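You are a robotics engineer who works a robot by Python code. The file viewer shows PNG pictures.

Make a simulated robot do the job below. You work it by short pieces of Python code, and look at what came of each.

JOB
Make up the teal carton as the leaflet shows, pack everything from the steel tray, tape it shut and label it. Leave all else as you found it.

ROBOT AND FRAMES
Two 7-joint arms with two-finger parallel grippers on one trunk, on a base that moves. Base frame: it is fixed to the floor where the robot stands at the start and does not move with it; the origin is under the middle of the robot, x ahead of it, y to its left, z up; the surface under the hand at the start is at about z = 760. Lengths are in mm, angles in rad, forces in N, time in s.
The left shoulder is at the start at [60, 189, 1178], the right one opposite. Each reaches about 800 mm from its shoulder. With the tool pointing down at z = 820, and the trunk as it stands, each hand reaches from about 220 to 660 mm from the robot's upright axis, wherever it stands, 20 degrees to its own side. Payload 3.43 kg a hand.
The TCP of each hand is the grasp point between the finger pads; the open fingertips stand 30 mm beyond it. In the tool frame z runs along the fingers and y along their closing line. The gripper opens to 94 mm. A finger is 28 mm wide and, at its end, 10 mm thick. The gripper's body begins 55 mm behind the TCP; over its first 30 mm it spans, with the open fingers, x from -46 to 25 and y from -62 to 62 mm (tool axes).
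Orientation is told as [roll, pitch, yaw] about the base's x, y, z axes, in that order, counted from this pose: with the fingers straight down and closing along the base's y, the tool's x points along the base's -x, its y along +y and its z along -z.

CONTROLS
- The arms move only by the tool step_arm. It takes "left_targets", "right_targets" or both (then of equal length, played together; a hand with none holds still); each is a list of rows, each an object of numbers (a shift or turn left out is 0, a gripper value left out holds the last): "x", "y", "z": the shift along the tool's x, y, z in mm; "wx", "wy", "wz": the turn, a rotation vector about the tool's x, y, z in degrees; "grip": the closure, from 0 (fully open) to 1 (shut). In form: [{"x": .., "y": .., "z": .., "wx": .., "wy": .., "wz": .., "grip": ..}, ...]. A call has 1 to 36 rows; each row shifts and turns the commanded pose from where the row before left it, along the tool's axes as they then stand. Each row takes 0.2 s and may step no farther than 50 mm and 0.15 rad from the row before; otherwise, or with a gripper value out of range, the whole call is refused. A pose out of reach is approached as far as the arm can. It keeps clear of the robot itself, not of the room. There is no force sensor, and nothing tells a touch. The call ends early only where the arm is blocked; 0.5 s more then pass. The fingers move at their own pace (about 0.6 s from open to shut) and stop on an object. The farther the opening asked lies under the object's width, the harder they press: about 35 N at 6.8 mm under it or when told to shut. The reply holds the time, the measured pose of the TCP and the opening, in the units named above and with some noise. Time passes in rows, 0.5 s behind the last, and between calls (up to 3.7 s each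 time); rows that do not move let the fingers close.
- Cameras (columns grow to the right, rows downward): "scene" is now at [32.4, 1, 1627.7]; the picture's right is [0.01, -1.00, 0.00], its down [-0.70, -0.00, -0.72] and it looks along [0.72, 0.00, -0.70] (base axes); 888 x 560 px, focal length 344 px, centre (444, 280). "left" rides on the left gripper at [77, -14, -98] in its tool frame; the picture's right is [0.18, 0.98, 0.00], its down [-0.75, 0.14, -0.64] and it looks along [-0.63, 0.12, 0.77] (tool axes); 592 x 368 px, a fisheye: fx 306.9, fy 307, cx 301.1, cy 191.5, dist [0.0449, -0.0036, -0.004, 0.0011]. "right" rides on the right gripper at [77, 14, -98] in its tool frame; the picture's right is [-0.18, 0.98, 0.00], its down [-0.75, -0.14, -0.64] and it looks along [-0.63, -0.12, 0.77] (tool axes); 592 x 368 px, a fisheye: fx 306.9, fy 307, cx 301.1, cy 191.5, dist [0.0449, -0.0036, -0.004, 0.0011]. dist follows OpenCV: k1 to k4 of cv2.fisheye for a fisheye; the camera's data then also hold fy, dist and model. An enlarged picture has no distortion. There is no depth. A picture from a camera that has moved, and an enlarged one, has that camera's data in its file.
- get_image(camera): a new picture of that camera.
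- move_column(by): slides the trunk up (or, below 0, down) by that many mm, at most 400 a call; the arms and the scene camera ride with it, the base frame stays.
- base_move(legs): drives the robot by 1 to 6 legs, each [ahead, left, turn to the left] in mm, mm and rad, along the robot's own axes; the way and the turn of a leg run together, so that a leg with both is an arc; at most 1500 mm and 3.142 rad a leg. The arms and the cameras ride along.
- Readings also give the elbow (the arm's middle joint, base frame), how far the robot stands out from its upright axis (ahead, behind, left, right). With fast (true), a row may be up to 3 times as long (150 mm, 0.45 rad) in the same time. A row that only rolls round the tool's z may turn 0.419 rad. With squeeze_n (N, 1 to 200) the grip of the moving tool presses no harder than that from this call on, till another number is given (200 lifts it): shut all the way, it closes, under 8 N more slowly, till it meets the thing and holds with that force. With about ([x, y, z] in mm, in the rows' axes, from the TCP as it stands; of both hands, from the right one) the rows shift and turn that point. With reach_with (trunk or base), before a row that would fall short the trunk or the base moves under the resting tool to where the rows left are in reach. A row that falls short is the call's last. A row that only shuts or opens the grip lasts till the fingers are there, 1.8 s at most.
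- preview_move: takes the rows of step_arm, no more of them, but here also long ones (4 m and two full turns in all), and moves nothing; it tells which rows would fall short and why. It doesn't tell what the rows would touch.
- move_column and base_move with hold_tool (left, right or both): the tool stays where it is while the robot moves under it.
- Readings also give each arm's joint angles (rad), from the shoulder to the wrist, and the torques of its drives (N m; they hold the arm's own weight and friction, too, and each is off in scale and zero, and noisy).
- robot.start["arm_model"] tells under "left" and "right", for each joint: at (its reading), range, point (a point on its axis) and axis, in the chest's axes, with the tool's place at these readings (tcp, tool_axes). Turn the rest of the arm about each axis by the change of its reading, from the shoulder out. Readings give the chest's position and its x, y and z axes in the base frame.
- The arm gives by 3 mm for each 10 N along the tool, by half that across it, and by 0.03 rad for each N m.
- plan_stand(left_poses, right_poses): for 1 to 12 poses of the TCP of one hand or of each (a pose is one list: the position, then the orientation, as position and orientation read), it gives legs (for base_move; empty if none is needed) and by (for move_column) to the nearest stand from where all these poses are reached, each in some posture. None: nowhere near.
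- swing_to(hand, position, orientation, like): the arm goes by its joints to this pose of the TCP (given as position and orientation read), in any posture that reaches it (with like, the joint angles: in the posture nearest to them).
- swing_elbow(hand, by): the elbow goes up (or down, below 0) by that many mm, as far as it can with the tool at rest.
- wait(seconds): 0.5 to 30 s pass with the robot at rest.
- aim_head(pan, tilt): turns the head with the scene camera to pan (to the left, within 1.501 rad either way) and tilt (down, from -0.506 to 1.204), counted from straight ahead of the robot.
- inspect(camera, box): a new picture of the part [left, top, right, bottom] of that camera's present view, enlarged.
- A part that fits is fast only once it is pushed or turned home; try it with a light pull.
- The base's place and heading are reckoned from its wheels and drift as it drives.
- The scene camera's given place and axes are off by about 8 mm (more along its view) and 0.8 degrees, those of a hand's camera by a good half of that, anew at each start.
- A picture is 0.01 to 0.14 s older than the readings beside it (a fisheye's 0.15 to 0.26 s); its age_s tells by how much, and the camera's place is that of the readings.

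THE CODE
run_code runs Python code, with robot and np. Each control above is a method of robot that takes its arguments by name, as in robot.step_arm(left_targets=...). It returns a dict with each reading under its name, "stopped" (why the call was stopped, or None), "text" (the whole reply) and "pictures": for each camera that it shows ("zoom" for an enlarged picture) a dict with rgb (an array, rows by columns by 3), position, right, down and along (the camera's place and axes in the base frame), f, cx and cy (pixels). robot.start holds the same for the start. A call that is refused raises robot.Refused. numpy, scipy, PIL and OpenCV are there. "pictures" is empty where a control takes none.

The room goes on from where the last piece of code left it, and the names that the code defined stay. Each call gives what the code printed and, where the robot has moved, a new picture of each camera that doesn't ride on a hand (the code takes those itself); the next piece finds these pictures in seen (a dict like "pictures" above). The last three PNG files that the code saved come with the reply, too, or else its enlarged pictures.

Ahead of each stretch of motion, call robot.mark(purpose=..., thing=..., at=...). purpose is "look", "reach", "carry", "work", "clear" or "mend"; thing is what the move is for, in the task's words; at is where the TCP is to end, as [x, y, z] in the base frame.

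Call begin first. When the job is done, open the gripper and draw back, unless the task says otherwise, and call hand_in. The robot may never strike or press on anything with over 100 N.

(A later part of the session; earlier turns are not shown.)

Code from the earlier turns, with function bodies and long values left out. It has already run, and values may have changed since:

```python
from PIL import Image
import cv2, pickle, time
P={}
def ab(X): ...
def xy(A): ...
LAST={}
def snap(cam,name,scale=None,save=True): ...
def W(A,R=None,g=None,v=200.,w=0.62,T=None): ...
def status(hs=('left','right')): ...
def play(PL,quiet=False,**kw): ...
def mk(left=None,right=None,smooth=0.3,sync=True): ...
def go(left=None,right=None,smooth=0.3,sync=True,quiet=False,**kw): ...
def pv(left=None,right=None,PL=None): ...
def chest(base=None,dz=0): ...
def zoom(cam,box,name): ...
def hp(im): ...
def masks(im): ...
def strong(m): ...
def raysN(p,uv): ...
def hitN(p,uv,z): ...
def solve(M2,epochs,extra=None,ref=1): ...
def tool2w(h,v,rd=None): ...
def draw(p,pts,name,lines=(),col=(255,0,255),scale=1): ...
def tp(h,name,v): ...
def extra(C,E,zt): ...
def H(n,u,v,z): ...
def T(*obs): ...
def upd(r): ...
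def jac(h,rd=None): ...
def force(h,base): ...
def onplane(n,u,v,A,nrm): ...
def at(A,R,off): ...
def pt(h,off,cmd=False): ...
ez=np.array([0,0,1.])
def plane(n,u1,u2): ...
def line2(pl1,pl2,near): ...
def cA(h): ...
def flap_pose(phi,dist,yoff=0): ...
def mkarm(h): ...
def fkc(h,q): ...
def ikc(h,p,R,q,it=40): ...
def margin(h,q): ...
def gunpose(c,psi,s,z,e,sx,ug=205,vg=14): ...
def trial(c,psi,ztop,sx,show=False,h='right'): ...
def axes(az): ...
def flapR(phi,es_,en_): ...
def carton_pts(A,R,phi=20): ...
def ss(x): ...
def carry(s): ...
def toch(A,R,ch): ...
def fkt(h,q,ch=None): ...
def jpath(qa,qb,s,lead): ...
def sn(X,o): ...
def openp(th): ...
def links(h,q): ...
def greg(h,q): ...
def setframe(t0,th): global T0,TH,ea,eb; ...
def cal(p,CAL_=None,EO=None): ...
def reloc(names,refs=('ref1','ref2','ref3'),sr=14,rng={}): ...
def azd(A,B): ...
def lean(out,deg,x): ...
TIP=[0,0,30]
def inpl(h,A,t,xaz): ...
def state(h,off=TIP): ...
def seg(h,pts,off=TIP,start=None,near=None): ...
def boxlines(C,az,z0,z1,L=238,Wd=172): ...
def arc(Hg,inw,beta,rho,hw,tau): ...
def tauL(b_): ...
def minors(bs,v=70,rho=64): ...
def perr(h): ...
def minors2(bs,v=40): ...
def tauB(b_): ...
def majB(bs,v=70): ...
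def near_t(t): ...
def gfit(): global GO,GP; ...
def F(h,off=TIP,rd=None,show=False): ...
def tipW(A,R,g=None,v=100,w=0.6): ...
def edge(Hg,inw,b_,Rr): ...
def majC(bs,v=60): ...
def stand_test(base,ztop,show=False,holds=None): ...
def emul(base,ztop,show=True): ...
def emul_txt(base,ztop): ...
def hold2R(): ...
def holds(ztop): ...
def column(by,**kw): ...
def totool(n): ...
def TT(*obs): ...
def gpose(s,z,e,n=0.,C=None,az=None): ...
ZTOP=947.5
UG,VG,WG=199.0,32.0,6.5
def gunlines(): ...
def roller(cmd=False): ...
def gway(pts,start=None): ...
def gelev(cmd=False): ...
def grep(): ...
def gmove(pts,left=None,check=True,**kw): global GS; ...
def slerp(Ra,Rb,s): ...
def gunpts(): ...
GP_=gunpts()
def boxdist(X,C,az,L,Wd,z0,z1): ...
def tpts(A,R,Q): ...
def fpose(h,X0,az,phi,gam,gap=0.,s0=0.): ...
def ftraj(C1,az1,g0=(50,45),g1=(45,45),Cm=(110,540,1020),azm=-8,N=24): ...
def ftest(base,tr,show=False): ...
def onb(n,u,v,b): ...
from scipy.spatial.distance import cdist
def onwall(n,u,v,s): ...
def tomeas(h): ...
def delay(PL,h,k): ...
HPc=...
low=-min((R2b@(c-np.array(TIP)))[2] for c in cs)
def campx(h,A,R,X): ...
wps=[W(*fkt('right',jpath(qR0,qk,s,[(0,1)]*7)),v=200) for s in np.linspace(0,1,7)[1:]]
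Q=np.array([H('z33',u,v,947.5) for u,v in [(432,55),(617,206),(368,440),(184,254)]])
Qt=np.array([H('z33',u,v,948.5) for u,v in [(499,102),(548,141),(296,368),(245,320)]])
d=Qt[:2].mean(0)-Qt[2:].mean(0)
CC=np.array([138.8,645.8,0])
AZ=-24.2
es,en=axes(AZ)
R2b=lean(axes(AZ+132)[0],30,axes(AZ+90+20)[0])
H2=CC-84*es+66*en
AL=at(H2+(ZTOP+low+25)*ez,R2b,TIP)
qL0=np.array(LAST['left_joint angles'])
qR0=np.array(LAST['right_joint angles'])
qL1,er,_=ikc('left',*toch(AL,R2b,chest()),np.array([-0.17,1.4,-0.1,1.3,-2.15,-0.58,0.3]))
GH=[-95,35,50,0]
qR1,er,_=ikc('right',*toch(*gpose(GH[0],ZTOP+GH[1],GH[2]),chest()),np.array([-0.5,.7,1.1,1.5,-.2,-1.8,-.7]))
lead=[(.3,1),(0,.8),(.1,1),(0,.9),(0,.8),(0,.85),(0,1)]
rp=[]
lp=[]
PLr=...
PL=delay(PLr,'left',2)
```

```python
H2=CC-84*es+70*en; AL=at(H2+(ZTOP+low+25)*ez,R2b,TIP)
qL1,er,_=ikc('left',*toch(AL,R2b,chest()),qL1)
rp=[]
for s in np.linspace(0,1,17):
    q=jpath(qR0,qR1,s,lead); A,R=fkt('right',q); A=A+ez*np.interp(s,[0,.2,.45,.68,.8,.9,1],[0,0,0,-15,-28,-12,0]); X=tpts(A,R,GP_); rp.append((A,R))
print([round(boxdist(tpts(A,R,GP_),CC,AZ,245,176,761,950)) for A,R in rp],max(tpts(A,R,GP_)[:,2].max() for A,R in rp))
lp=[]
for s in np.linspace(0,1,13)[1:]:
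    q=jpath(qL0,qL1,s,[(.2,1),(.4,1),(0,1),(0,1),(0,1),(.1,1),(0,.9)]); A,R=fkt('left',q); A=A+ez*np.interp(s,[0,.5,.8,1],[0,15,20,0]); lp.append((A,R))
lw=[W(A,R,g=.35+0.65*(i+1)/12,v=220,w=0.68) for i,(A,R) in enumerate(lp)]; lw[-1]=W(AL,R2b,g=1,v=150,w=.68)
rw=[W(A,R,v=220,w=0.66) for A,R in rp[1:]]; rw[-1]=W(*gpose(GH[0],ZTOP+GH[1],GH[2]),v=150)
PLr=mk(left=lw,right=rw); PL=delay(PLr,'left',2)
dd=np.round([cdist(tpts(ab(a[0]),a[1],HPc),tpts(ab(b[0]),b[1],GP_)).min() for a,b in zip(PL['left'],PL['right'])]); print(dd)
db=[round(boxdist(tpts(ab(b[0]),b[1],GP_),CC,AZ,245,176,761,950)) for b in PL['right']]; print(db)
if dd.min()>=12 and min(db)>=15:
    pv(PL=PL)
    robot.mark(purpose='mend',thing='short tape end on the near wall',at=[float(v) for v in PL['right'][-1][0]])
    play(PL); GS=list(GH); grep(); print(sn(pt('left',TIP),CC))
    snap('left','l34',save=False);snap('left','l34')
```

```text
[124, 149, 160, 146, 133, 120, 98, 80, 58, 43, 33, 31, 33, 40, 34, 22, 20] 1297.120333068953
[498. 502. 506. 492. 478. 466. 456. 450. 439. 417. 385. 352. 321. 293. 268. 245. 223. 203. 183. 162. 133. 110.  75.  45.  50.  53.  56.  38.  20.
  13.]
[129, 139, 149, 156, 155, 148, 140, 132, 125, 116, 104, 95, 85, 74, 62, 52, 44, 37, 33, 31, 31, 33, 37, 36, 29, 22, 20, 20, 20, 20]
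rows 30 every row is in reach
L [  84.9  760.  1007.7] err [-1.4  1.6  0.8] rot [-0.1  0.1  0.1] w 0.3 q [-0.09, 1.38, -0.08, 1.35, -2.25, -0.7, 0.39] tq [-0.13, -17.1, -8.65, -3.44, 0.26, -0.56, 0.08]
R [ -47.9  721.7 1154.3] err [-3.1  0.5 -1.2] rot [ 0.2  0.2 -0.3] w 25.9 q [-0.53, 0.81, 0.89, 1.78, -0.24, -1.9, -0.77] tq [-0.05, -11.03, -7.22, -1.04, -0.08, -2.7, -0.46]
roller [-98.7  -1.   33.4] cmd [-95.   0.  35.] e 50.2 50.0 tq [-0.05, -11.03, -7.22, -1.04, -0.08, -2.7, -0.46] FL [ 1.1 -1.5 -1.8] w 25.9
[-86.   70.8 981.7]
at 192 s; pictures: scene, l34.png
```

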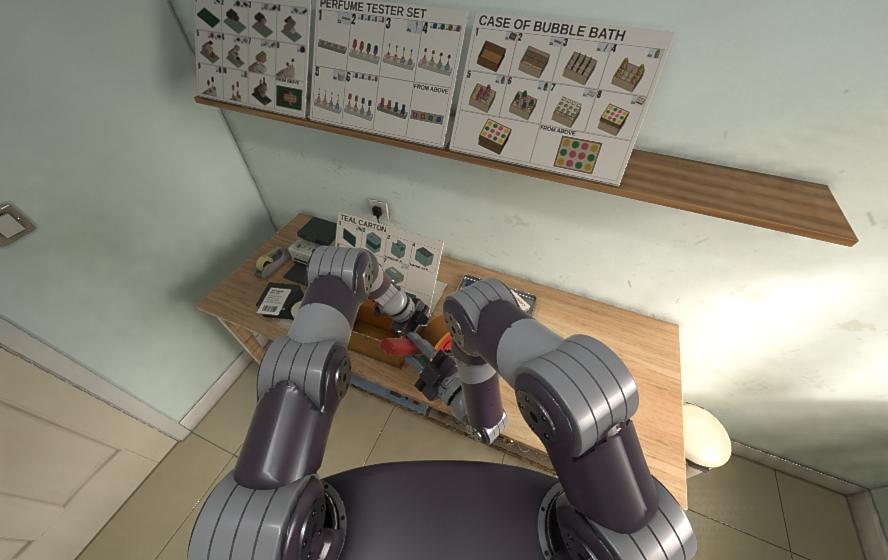

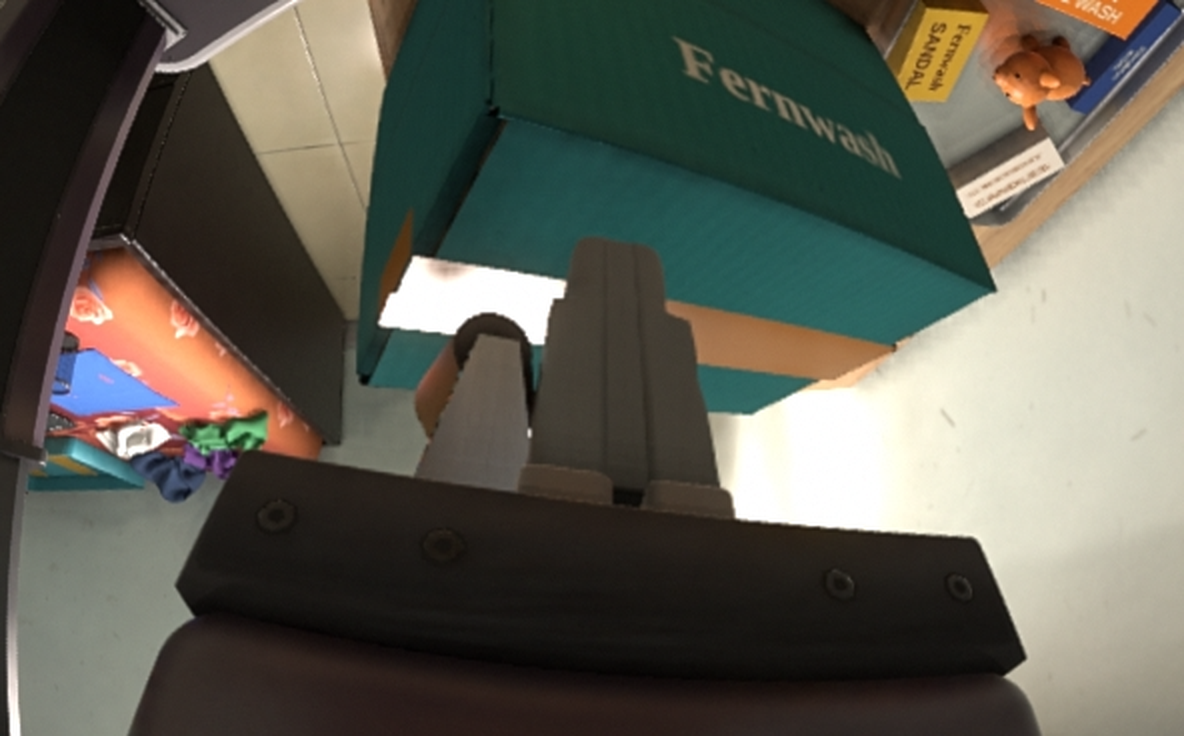

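```python
for e in (40,30,20):
    w,s=gway([(-98,7,48,0,50),(-114,6.5,44,0,40),(-121,5,(e+44)/2,0,35),(-126,0,(e*2+44)/3,0,35),(-127,-6,e,0,35),(-127,-35,e,0,35),(-127,-68,e,0,35),(-127,-68,56,0,35)])
    print(e); pv(right=w)
```

```text
40
rows 21 every row is in reach
30
rows 23 every row is in reach
20
rows 26 right hand would fall short: row 11, 12, 13, 14, 15, 16, 17, 18 (row 11: the arm would meet the robot's body; short by 8.0 mm and 0.017 rad; another posture of the arm reaches the last pose; with reach_with the robot looks for a place from which the rows are in reach)
at 192 s; pictures: scene
```

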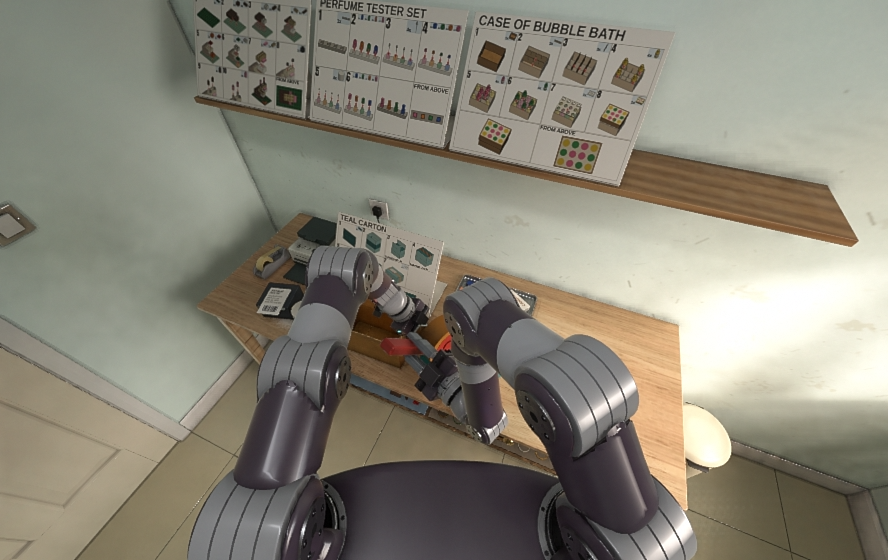

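```python
robot.mark(purpose='mend',thing='short tape end on the near wall',at=[float(v) for v in xy(gpose(-126.5,ZTOP-35,30)[0])])
w,s=gway([(-96,7.5,48,0,45),(-112,7,44,0,40),(-119,5.5,38,0,30),(-124.5,1,33,0,30),(-126.5,-6,30,0,30),(-126.5,-36,30,0,35)])
lw=[tipW(H2+(ZTOP+low-8)*ez,R2b,g=1,v=60)]
PL=delay({'left':mk(left=lw)['left'],'right':mk(right=w)['right']},'right',1)
play(PL); GS=s; grep(); print(F('right',[UG,VG,WG]))
snap('left','l35',save=False);snap('left','l35'); zoom('left',[140,60,280,200],'l35z')
```

```text
L [ 84.3 760.1 981.8] err [-2.   1.8  7.9] rot [-0.2 -0.4  0.1] w 0.3 q [-0.08, 1.51, -0.2, 1.33, -2.24, -0.7, 0.38] tq [-0.66, -10.56, -3.33, -0.18, -0.46, 0.64, 0.02]
R [-125.1  757.4 1042.3] err [-3.2  1.6  3.6] rot [-1.2 -3.2 -0.2] w 31.2 q [-0.93, 1.13, 1.06, 1.23, 0.18, -1.85, -1.06] tq [0.32, -7.43, -3.46, -0.38, -0.16, 0.34, 2.24]
roller [-122.8    0.2  -22.8] cmd [-126.5    0.   -36. ] e 26.6 30.0 tq [0.32, -7.43, -3.46, -0.38, -0.16, 0.34, 2.24] FL [ 0.6 -0.8 13.5] w 31.2
[-5.7 -3.1 13.2]
at 195 s; pictures: scene, l35.png, l35z.png
```

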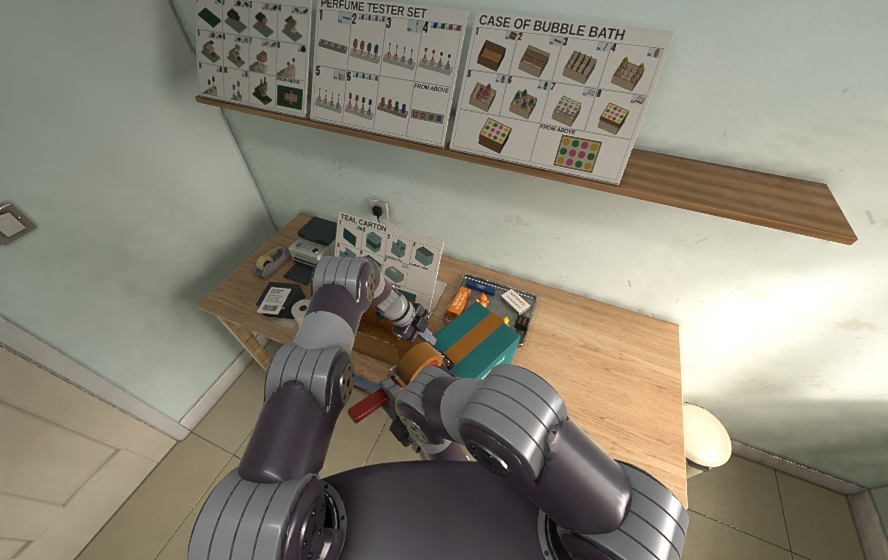

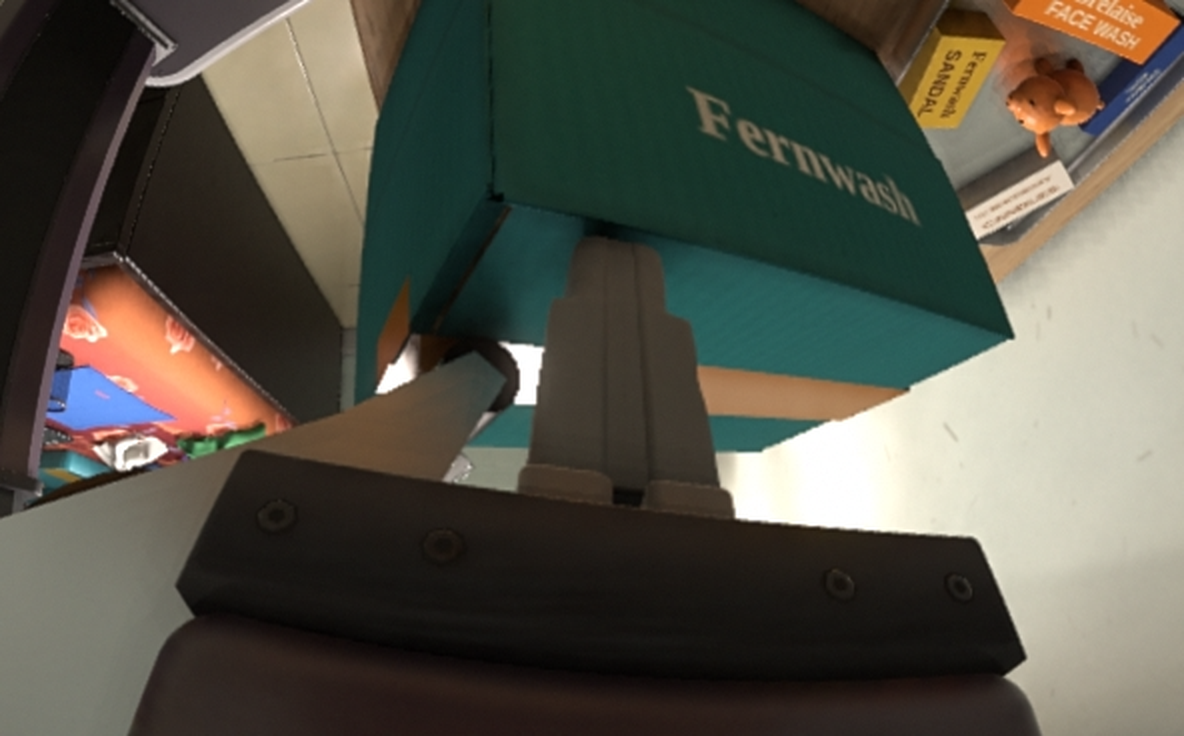

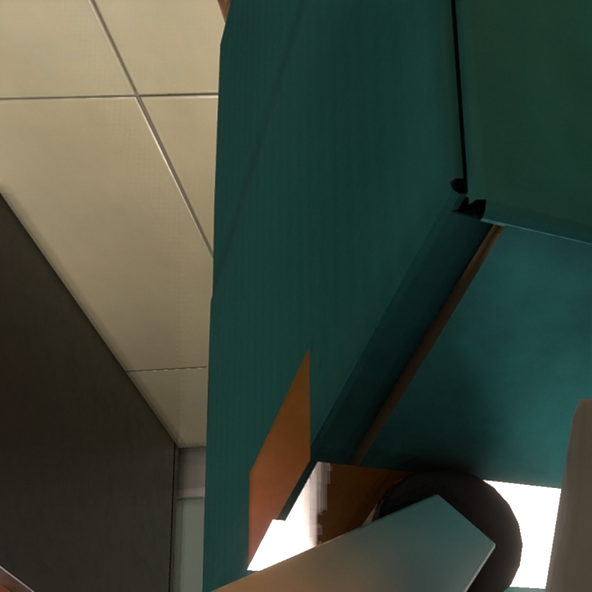

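```python
robot.mark(purpose='mend',thing='ease the tape gun back',at=[float(v) for v in xy(gpose(-112,ZTOP+9,38)[0])])
gmove([(-112,9,38,0,40)],check=False); print(F('right',[UG,VG,WG])); status()
snap('left','l36',save=False);snap('left','l36'); snap('right','r36')
a=P['r33']['rgb'].astype(float); b=P['r36']['rgb'].astype(float)
Image.fromarray(((a+b)/2).astype(np.uint8)).resize((1184,736)).save('cmp36.png')
```

```text
roller [-110.    -0.6   11.3] cmd [-112.    0.    9.] e 37.2 38.0 tq [-0.37, -9.32, -5.35, -0.71, 0.12, -1.3, 0.36] FL [-0.3 -1.  13.8] w 26.3
[-0.9 -0.5  2.1]
L [ 84.4 760.1 981.8] err [-1.9  1.8  7.9] rot [-0.1 -0.3  0.1] w 0.3 q [-0.08, 1.51, -0.2, 1.33, -2.25, -0.7, 0.38] tq [-0.46, -10.82, -3.45, -0.44, -0.34, 0.79, -0.04]
R [ -91.5  741.1 1104.6] err [-0.5 -0.9  0.4] rot [-0.3 -0.8  0.1] w 26.3 q [-0.75, 0.86, 1.11, 1.46, -0.01, -1.87, -0.92] tq [-0.37, -9.32, -5.35, -0.71, 0.12, -1.3, 0.36]
at 198 s; pictures: scene, l36.png, r36.png, cmp36.png
```

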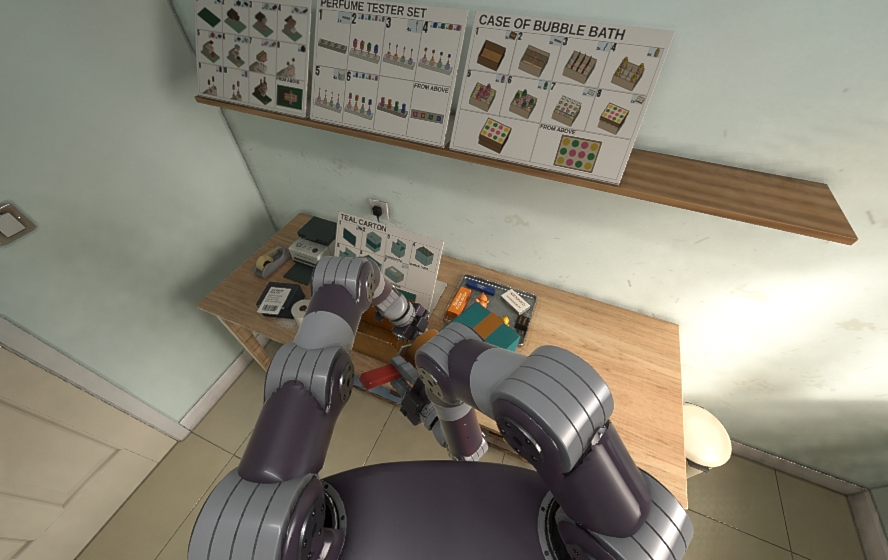

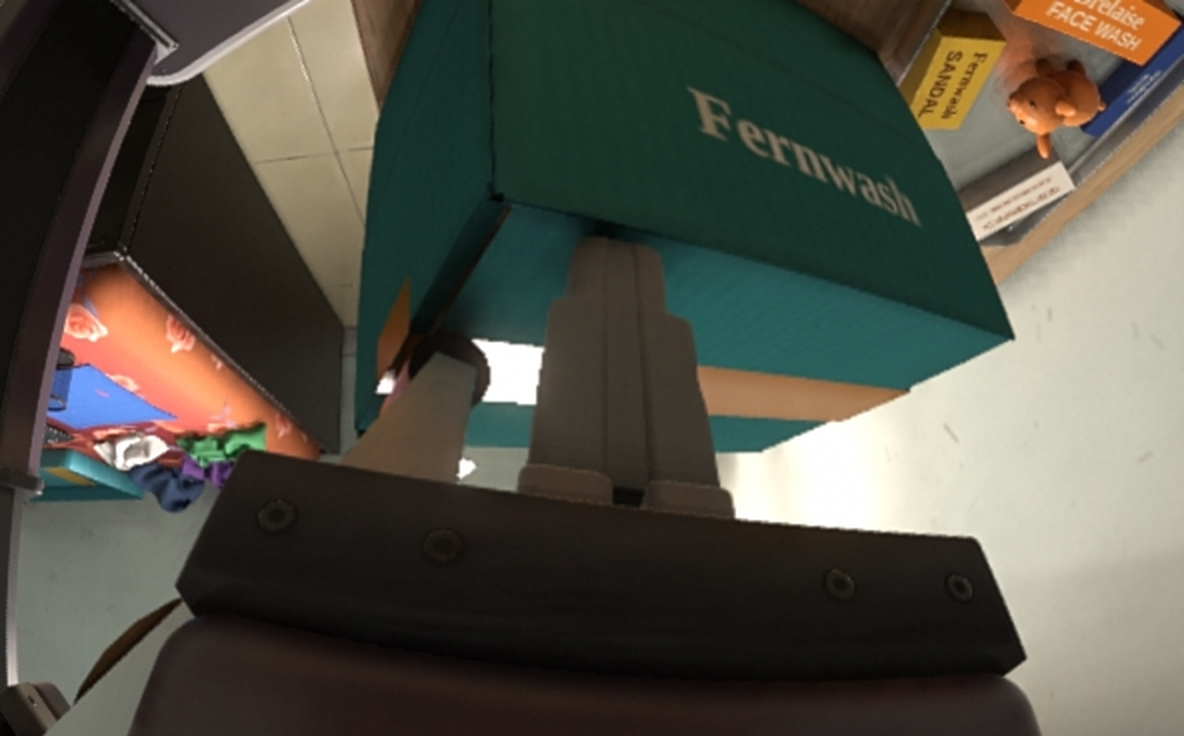

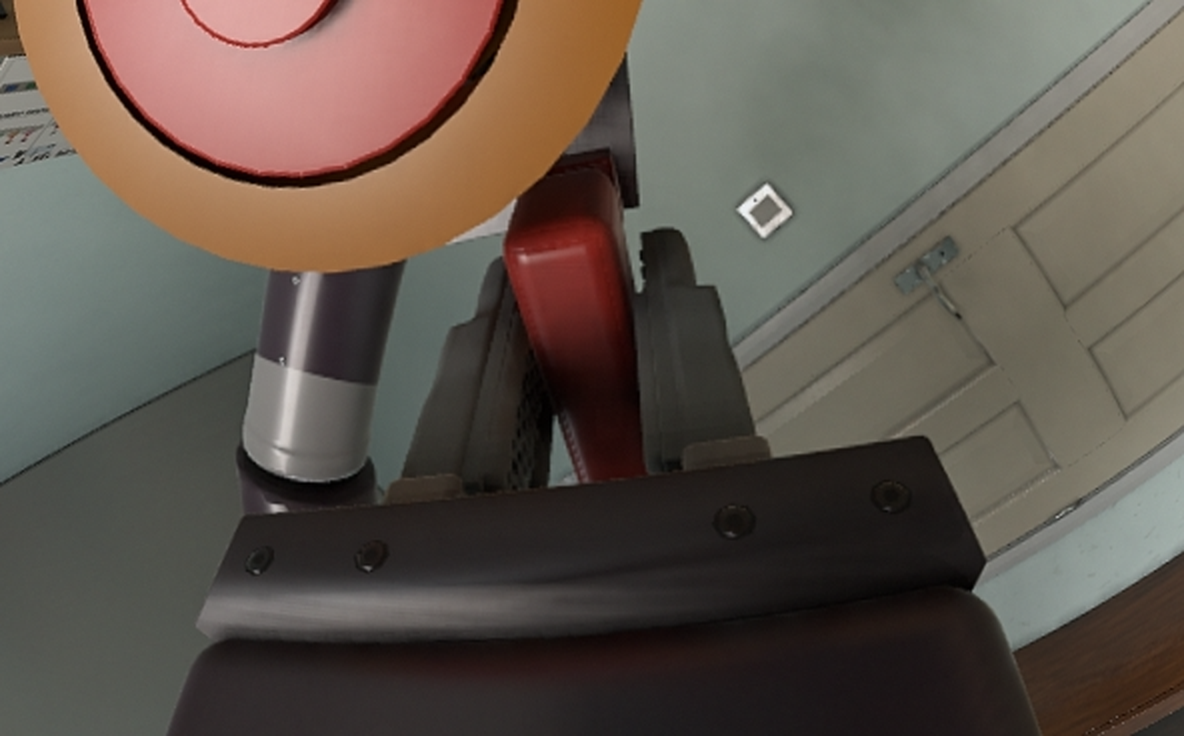

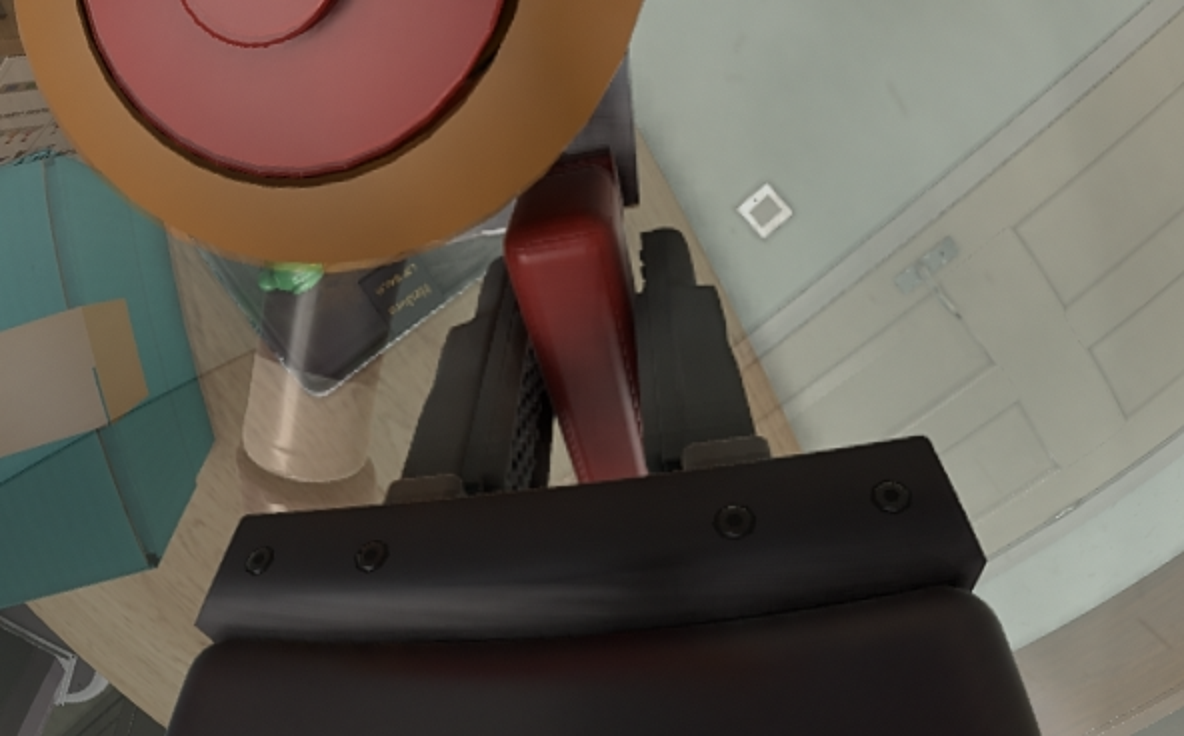

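```python
robot.mark(purpose='mend',thing='short tape end on the near wall',at=[float(v) for v in xy(gpose(-127,ZTOP-12,33)[0])])
gmove([(-121,9,38,0,30),(-128,7,37,0,30),(-132,2.5,36,0,30),(-131,-4,34,0,30),(-127.5,-11,33,0,30)],check=False,smooth=0.2); print(F('right',[UG,VG,WG]))
snap('left','l37',save=False);snap('left','l37')
```

```text
roller [-133.2   -0.4  -17.4] cmd [-127.5    0.   -11. ] e 34.7 33.0 tq [1.15, -11.0, -5.73, -0.96, 0.9, -2.58, -1.17] FL [ 0.2 -1.6 13.9] w 26.3
[-1.5  1.6 -5.5]
at 200 s; pictures: scene, l37.png
```

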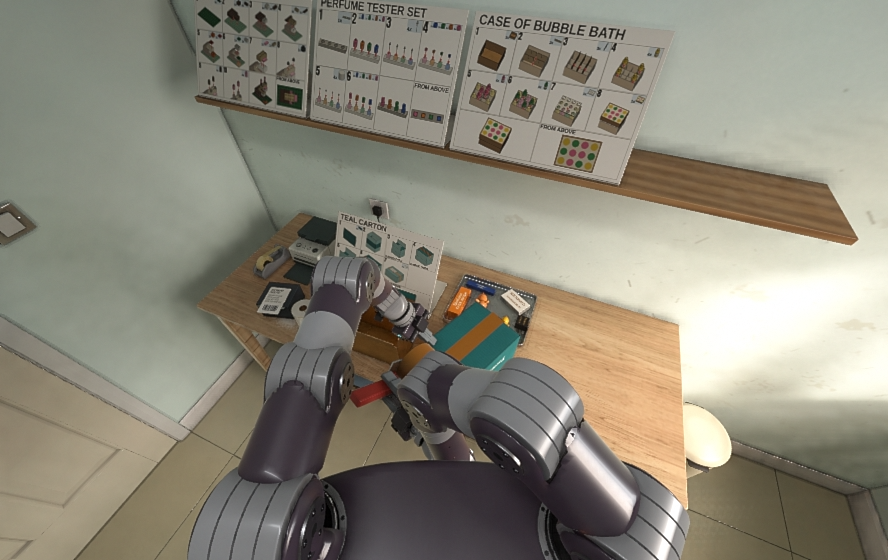

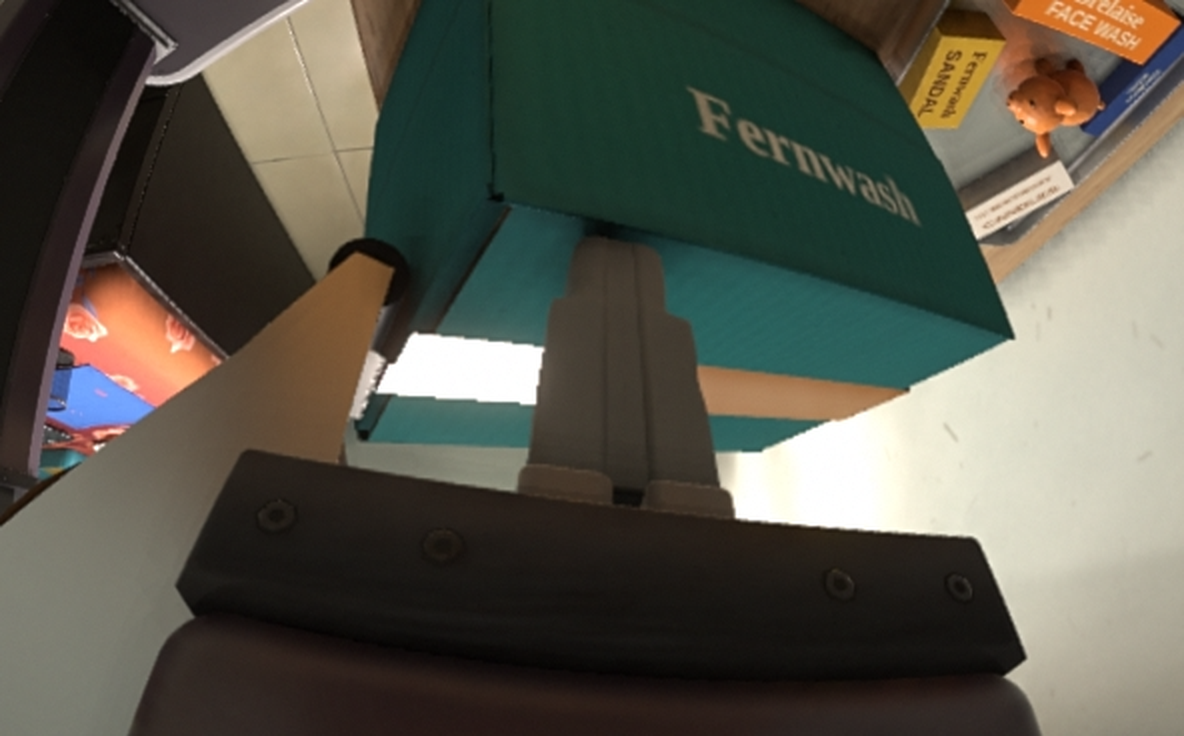

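```python
gmove([(-126,-18,31,0,30),(-126,-45,30,0,30)],check=False); print(F('right',[UG,VG,WG]))
snap('left','l38',save=False);snap('left','l38'); zoom('left',[140,60,260,200],'l38z')
```

```text
roller [-131.1   -1.2  -51.1] cmd [-126.    0.  -45.] e 31.9 30.0 tq [1.85, -10.95, -5.16, -0.93, 0.99, -2.52, -1.36] FL [ 0.6 -1.  14.4] w 26.3
[-3.1  1.3 -4.9]
at 202 s; pictures: scene, l38.png, l38z.png
```

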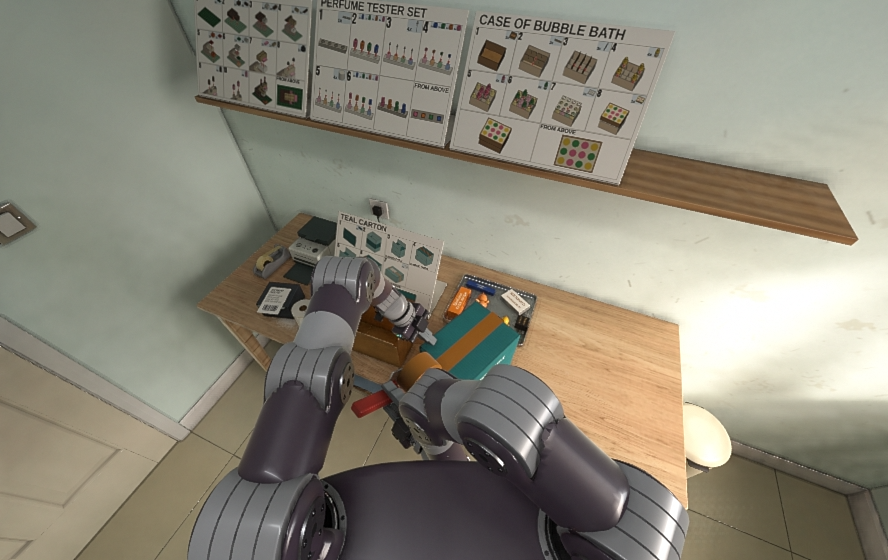

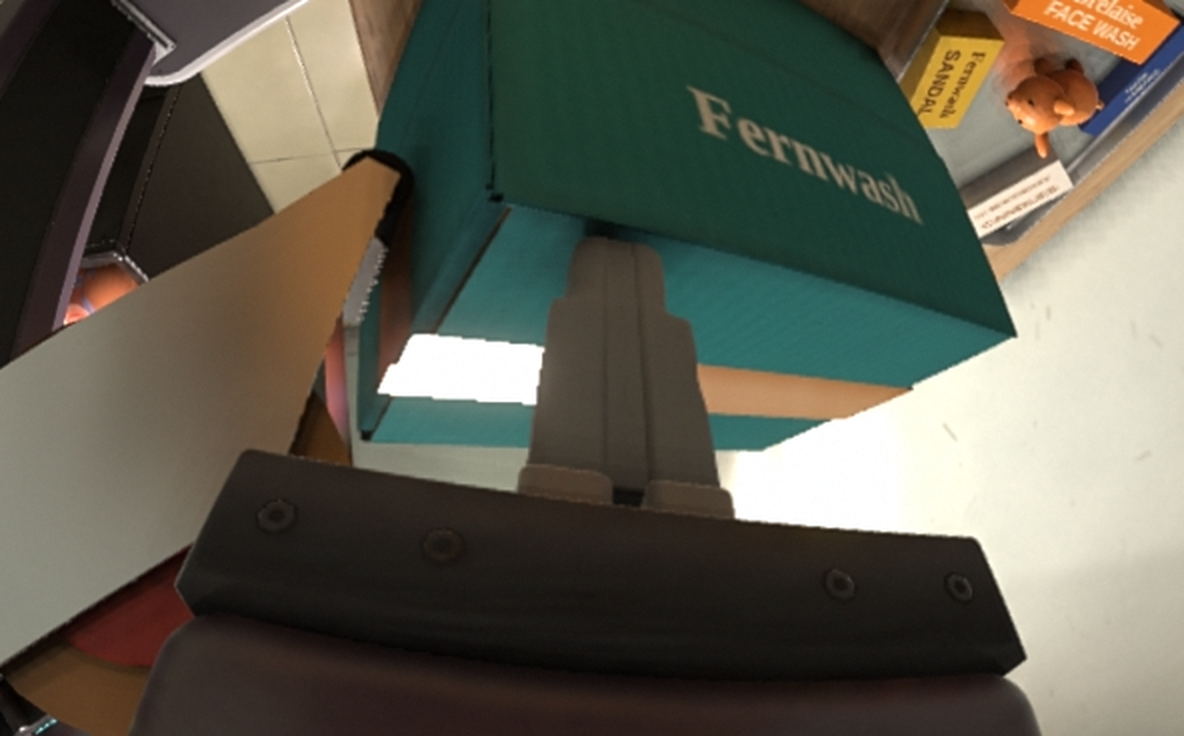

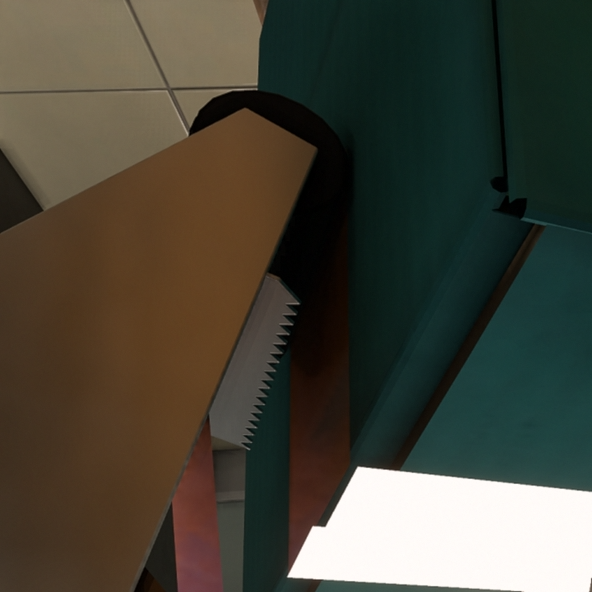

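```python
def onn(nm,u,v,n):
    A=H(nm,u,v,761); B=H(nm,u,v,1000); sa=(A-CC)@en; sb=(B-CC)@en; X=A+(B-A)*(n-sa)/(sb-sa); return sn(X,CC)-[0,0,ZTOP]
for nm,uv,n in [('l38',(400/2,172/2),27),('l38',(366/2,156/2),27),('l38',(300/2,430/2),27),('l38',(176/2,585/2),27),('l38',(100/2,318/2),27),('l38z',(300,304),23),('l38z',(274,273),23),('l38z',(248,448),-25),('l38z',(357,467),24),('l38z',(350,200),24),('l38z',(344,160),24),('l38z',(250,91),24),('l38z',(190,135),24)]:
    print(nm,uv,onn(nm,*uv,n).round(1))
```

```text
l38 (200.0, 86.0) [-128.5   27.   -54.9]
l38 (183.0, 78.0) [-140.2   27.   -59.1]
l38 (150.0, 215.0) [-152.6   27.    33.1]
l38 (88.0, 292.5) [-182.   27.   72.]
l38 (50.0, 159.0) [-208.7   27.     7.3]
l38z (300, 304) [-130.1   23.   -26. ]
l38z (274, 273) [-134.1   23.   -30.9]
l38z (248, 448) [-130.6  -25.   -24.2]
l38z (357, 467) [-121.8   24.     1.9]
l38z (350, 200) [-122.5   24.   -47.5]
l38z (344, 160) [-123.5   24.   -55.5]
l38z (250, 91) [-138.5   24.   -64.9]
l38z (190, 135) [-147.1   24.   -53. ]
at 202 s; pictures: none, as the robot has not moved
```

```python
robot.mark(purpose='mend',thing='cut the tape on the near wall',at=[float(v) for v in xy(gpose(-127,ZTOP-70,47)[0])])
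gmove([(-126,-68,30,0,35),(-127,-70,46,0,30)],check=True); print(F('right',[UG,VG,WG]))
snap('left','l39',save=False);snap('left','l39'); zoom('left',[140,30,260,200],'l39z')
```

```text
rows 8 every row is in reach
roller [-134.4   -0.8  -74.5] cmd [-127.    0.  -70.] e 47.4 46.0 tq [1.95, -11.43, -5.42, -1.31, 1.09, -2.75, -1.11] FL [ 0.5 -1.5 14.1] w 26.3
[-2.4  2.1 -6.1]
at 204 s; pictures: scene, l39.png, l39z.png
```

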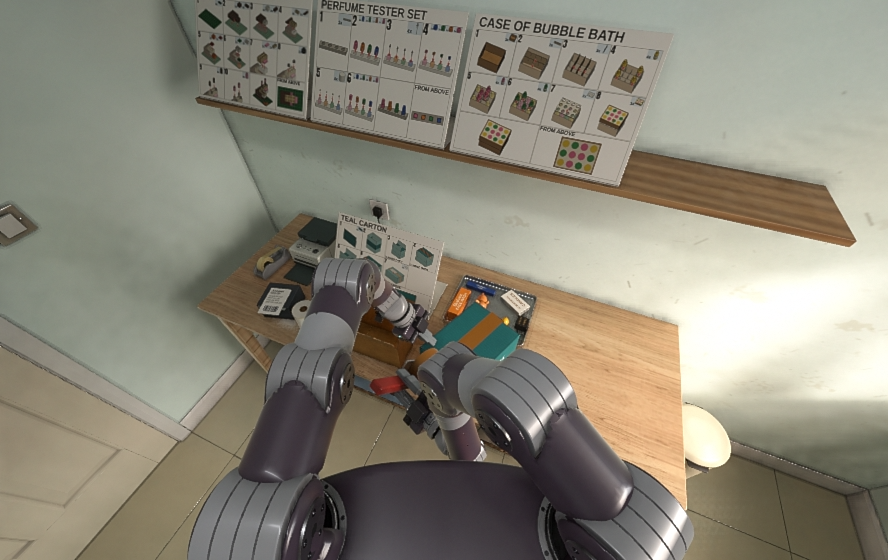

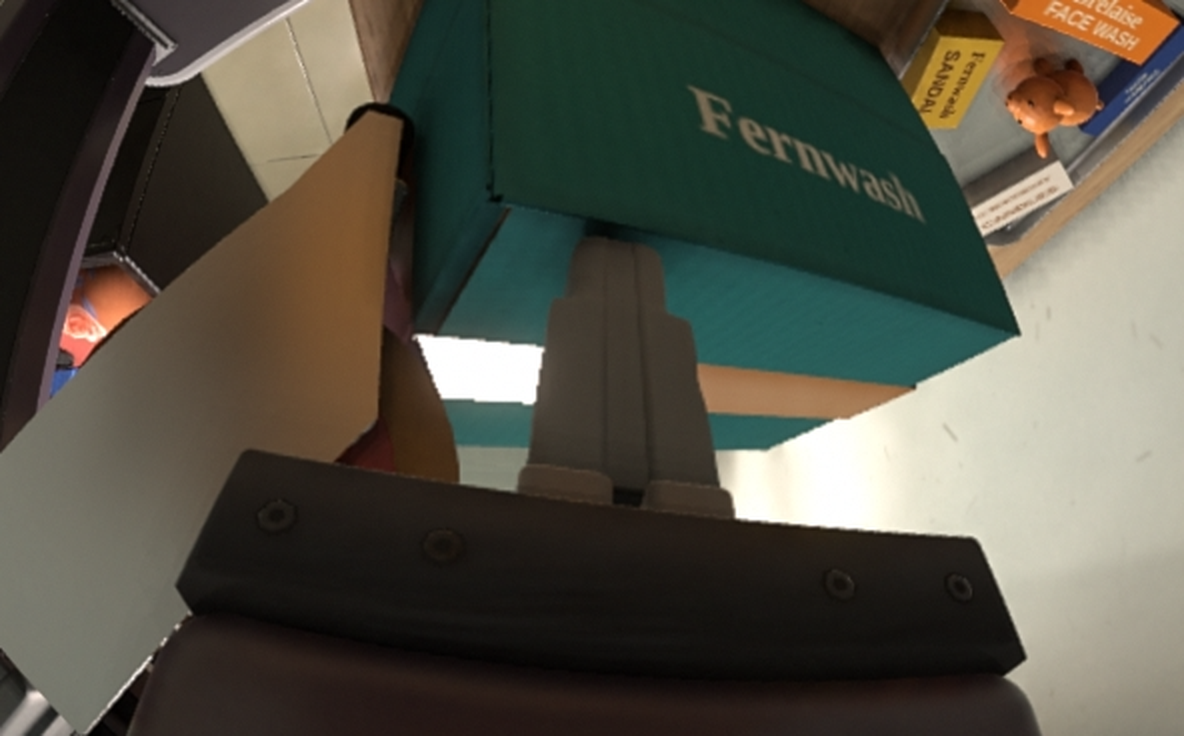

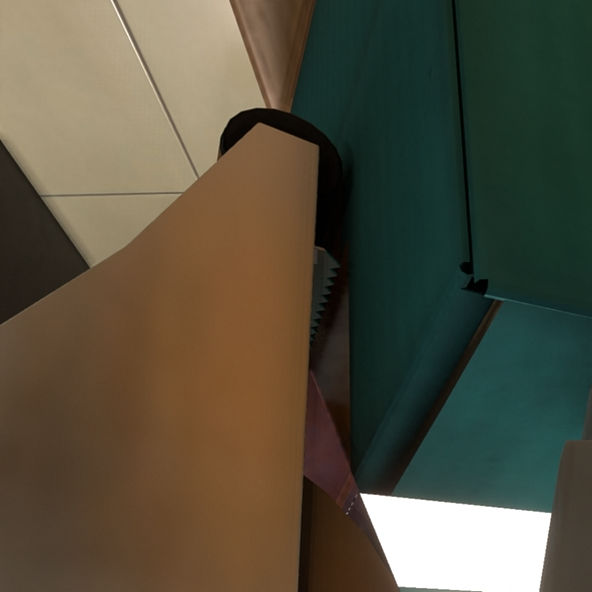

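```python
gmove([(-127.5,-69,51,0,30)],check=False); print(F('right',[UG,VG,WG]))
snap('left','l40',save=False);snap('left','l40',save=False); zoom('left',[160,30,240,150],'l40z')
```

```text
roller [-138.6   -0.   -72. ] cmd [-127.5    0.   -69. ] e 52.7 51.0 tq [6.14, -10.14, -6.13, -1.9, 2.19, -1.67, -1.62] FL [ 5.3 -1.6 11.5] w 26.3
[-10.9   1.4   2.6]
at 205 s; pictures: scene, l40z.png
```

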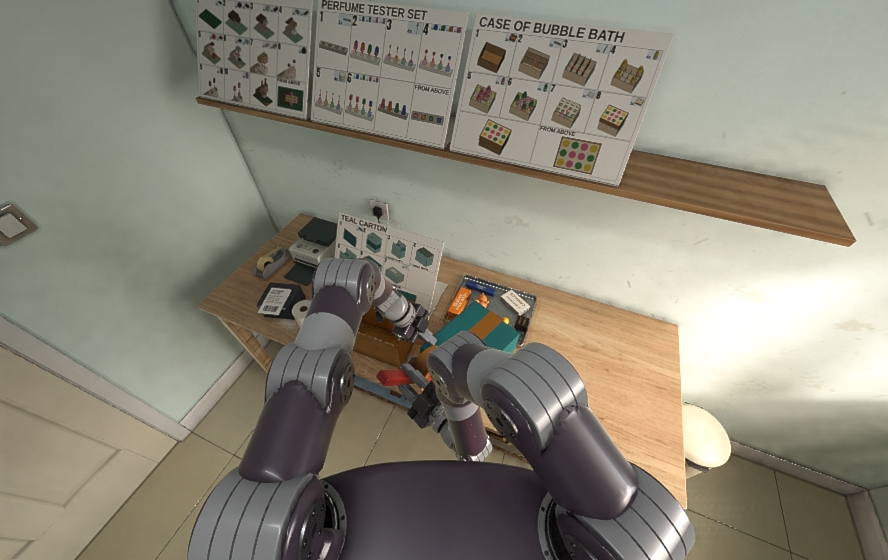

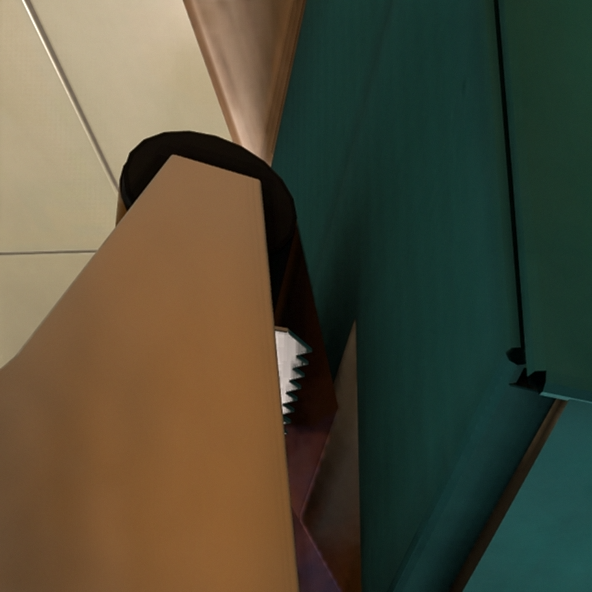

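```python
for uv in [(355,322),(338,405),(297,215),(311,349),(207,195)]:
    print(uv,onn('l40z',*uv,24).round(1))
zoom('left',[175,70,225,140],'l41z')
```

```text
(355, 322) [-122.2   24.   -58.1]
(338, 405) [-124.9   24.   -41.8]
(297, 215) [-130.8   24.   -76.3]
(311, 349) [-128.8   24.   -51. ]
(207, 195) [-143.8   24.   -75.4]
at 205 s; pictures: l41z.png
```

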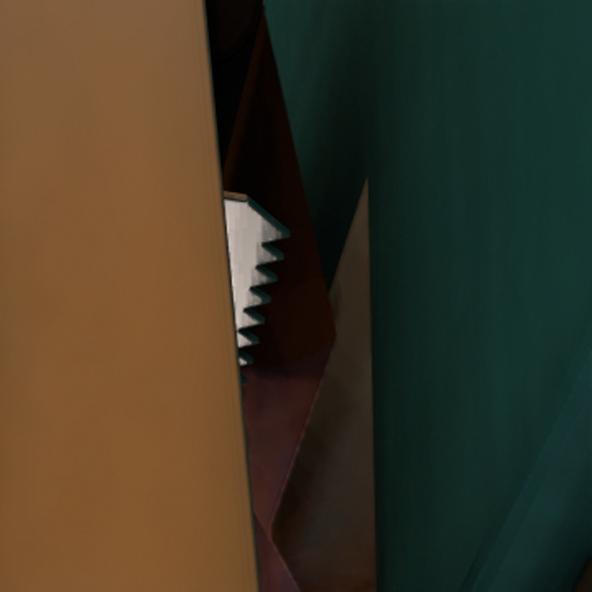

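```python
def enh(n,box,g=0.45,k=2):
    a=P[n]['rgb'][box[1]:box[3],box[0]:box[2]].astype(float)/255; return cv2.resize((255*a**g).astype(np.uint8),None,fx=k,fy=k,interpolation=cv2.INTER_CUBIC)
Image.fromarray(np.hstack([enh('l38z',(190,110,390,460)),enh('l39z',(220,90,420,440)),enh('l40z',(220,170,420,520))])).save('e1.png')
Image.fromarray(np.hstack([enh('l24z',(160,90,360,440)),enh('l25z',(170,110,370,460)),enh('l27z',(170,200,370,550))])).save('e2.png')
```

```text
at 205 s; pictures: e1.png, e2.png
```

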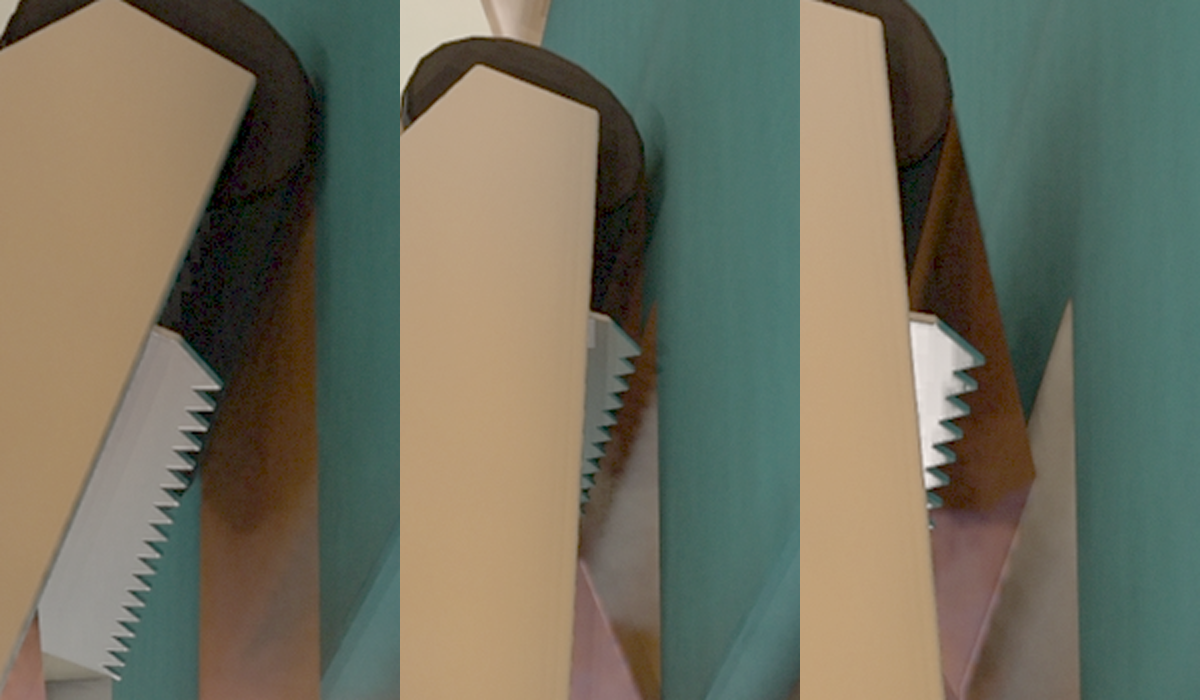

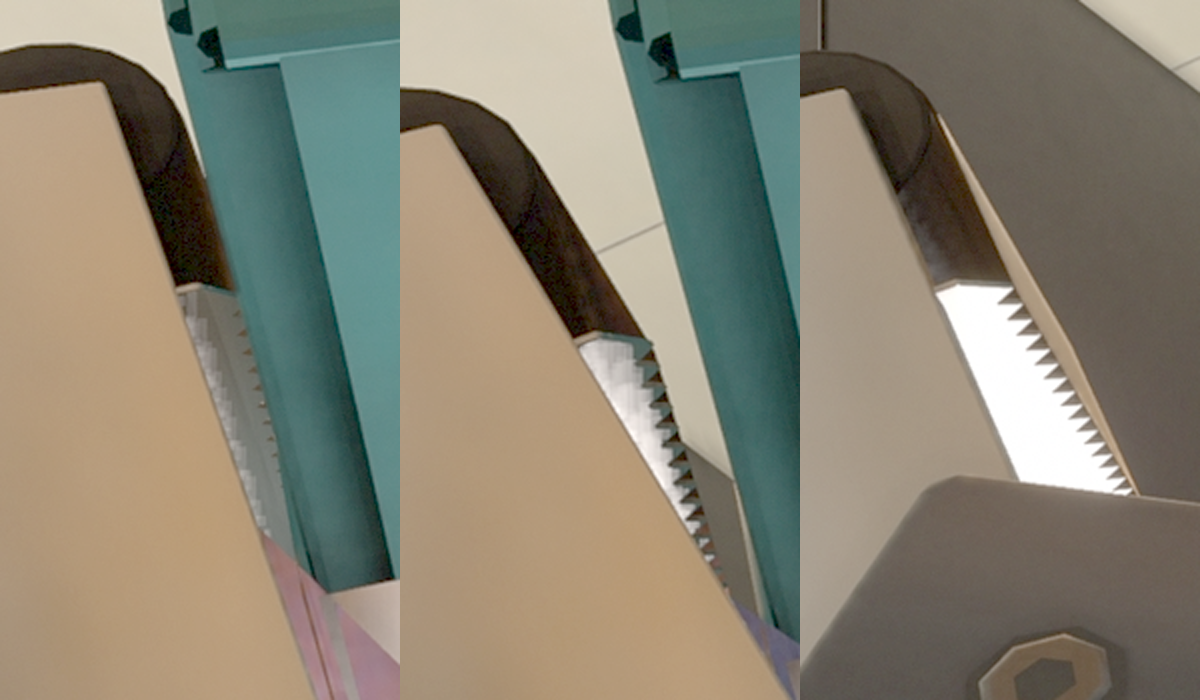

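```python
robot.mark(purpose='clear',thing='tape gun',at=[float(v) for v in xy(gpose(-150,ZTOP-66,50)[0])])
gmove([(-150,-66,50,0,40)],check=True); print(F('right',[UG,VG,WG]))
snap('left','l42',save=False);snap('left','l42'); zoom('left',[130,30,240,190],'l42z')
```

```text
rows 5 every row is in reach
roller [-151.7    0.3  -66.9] cmd [-150.    0.  -66.] e 50.2 50.0 tq [-0.58, -11.06, -5.58, -1.18, 0.15, -2.67, -0.46] FL [ 1.4 -0.4 14. ] w 26.3
[ 1.6  0.9 -6.4]
at 207 s; pictures: scene, l42.png, l42z.png
```

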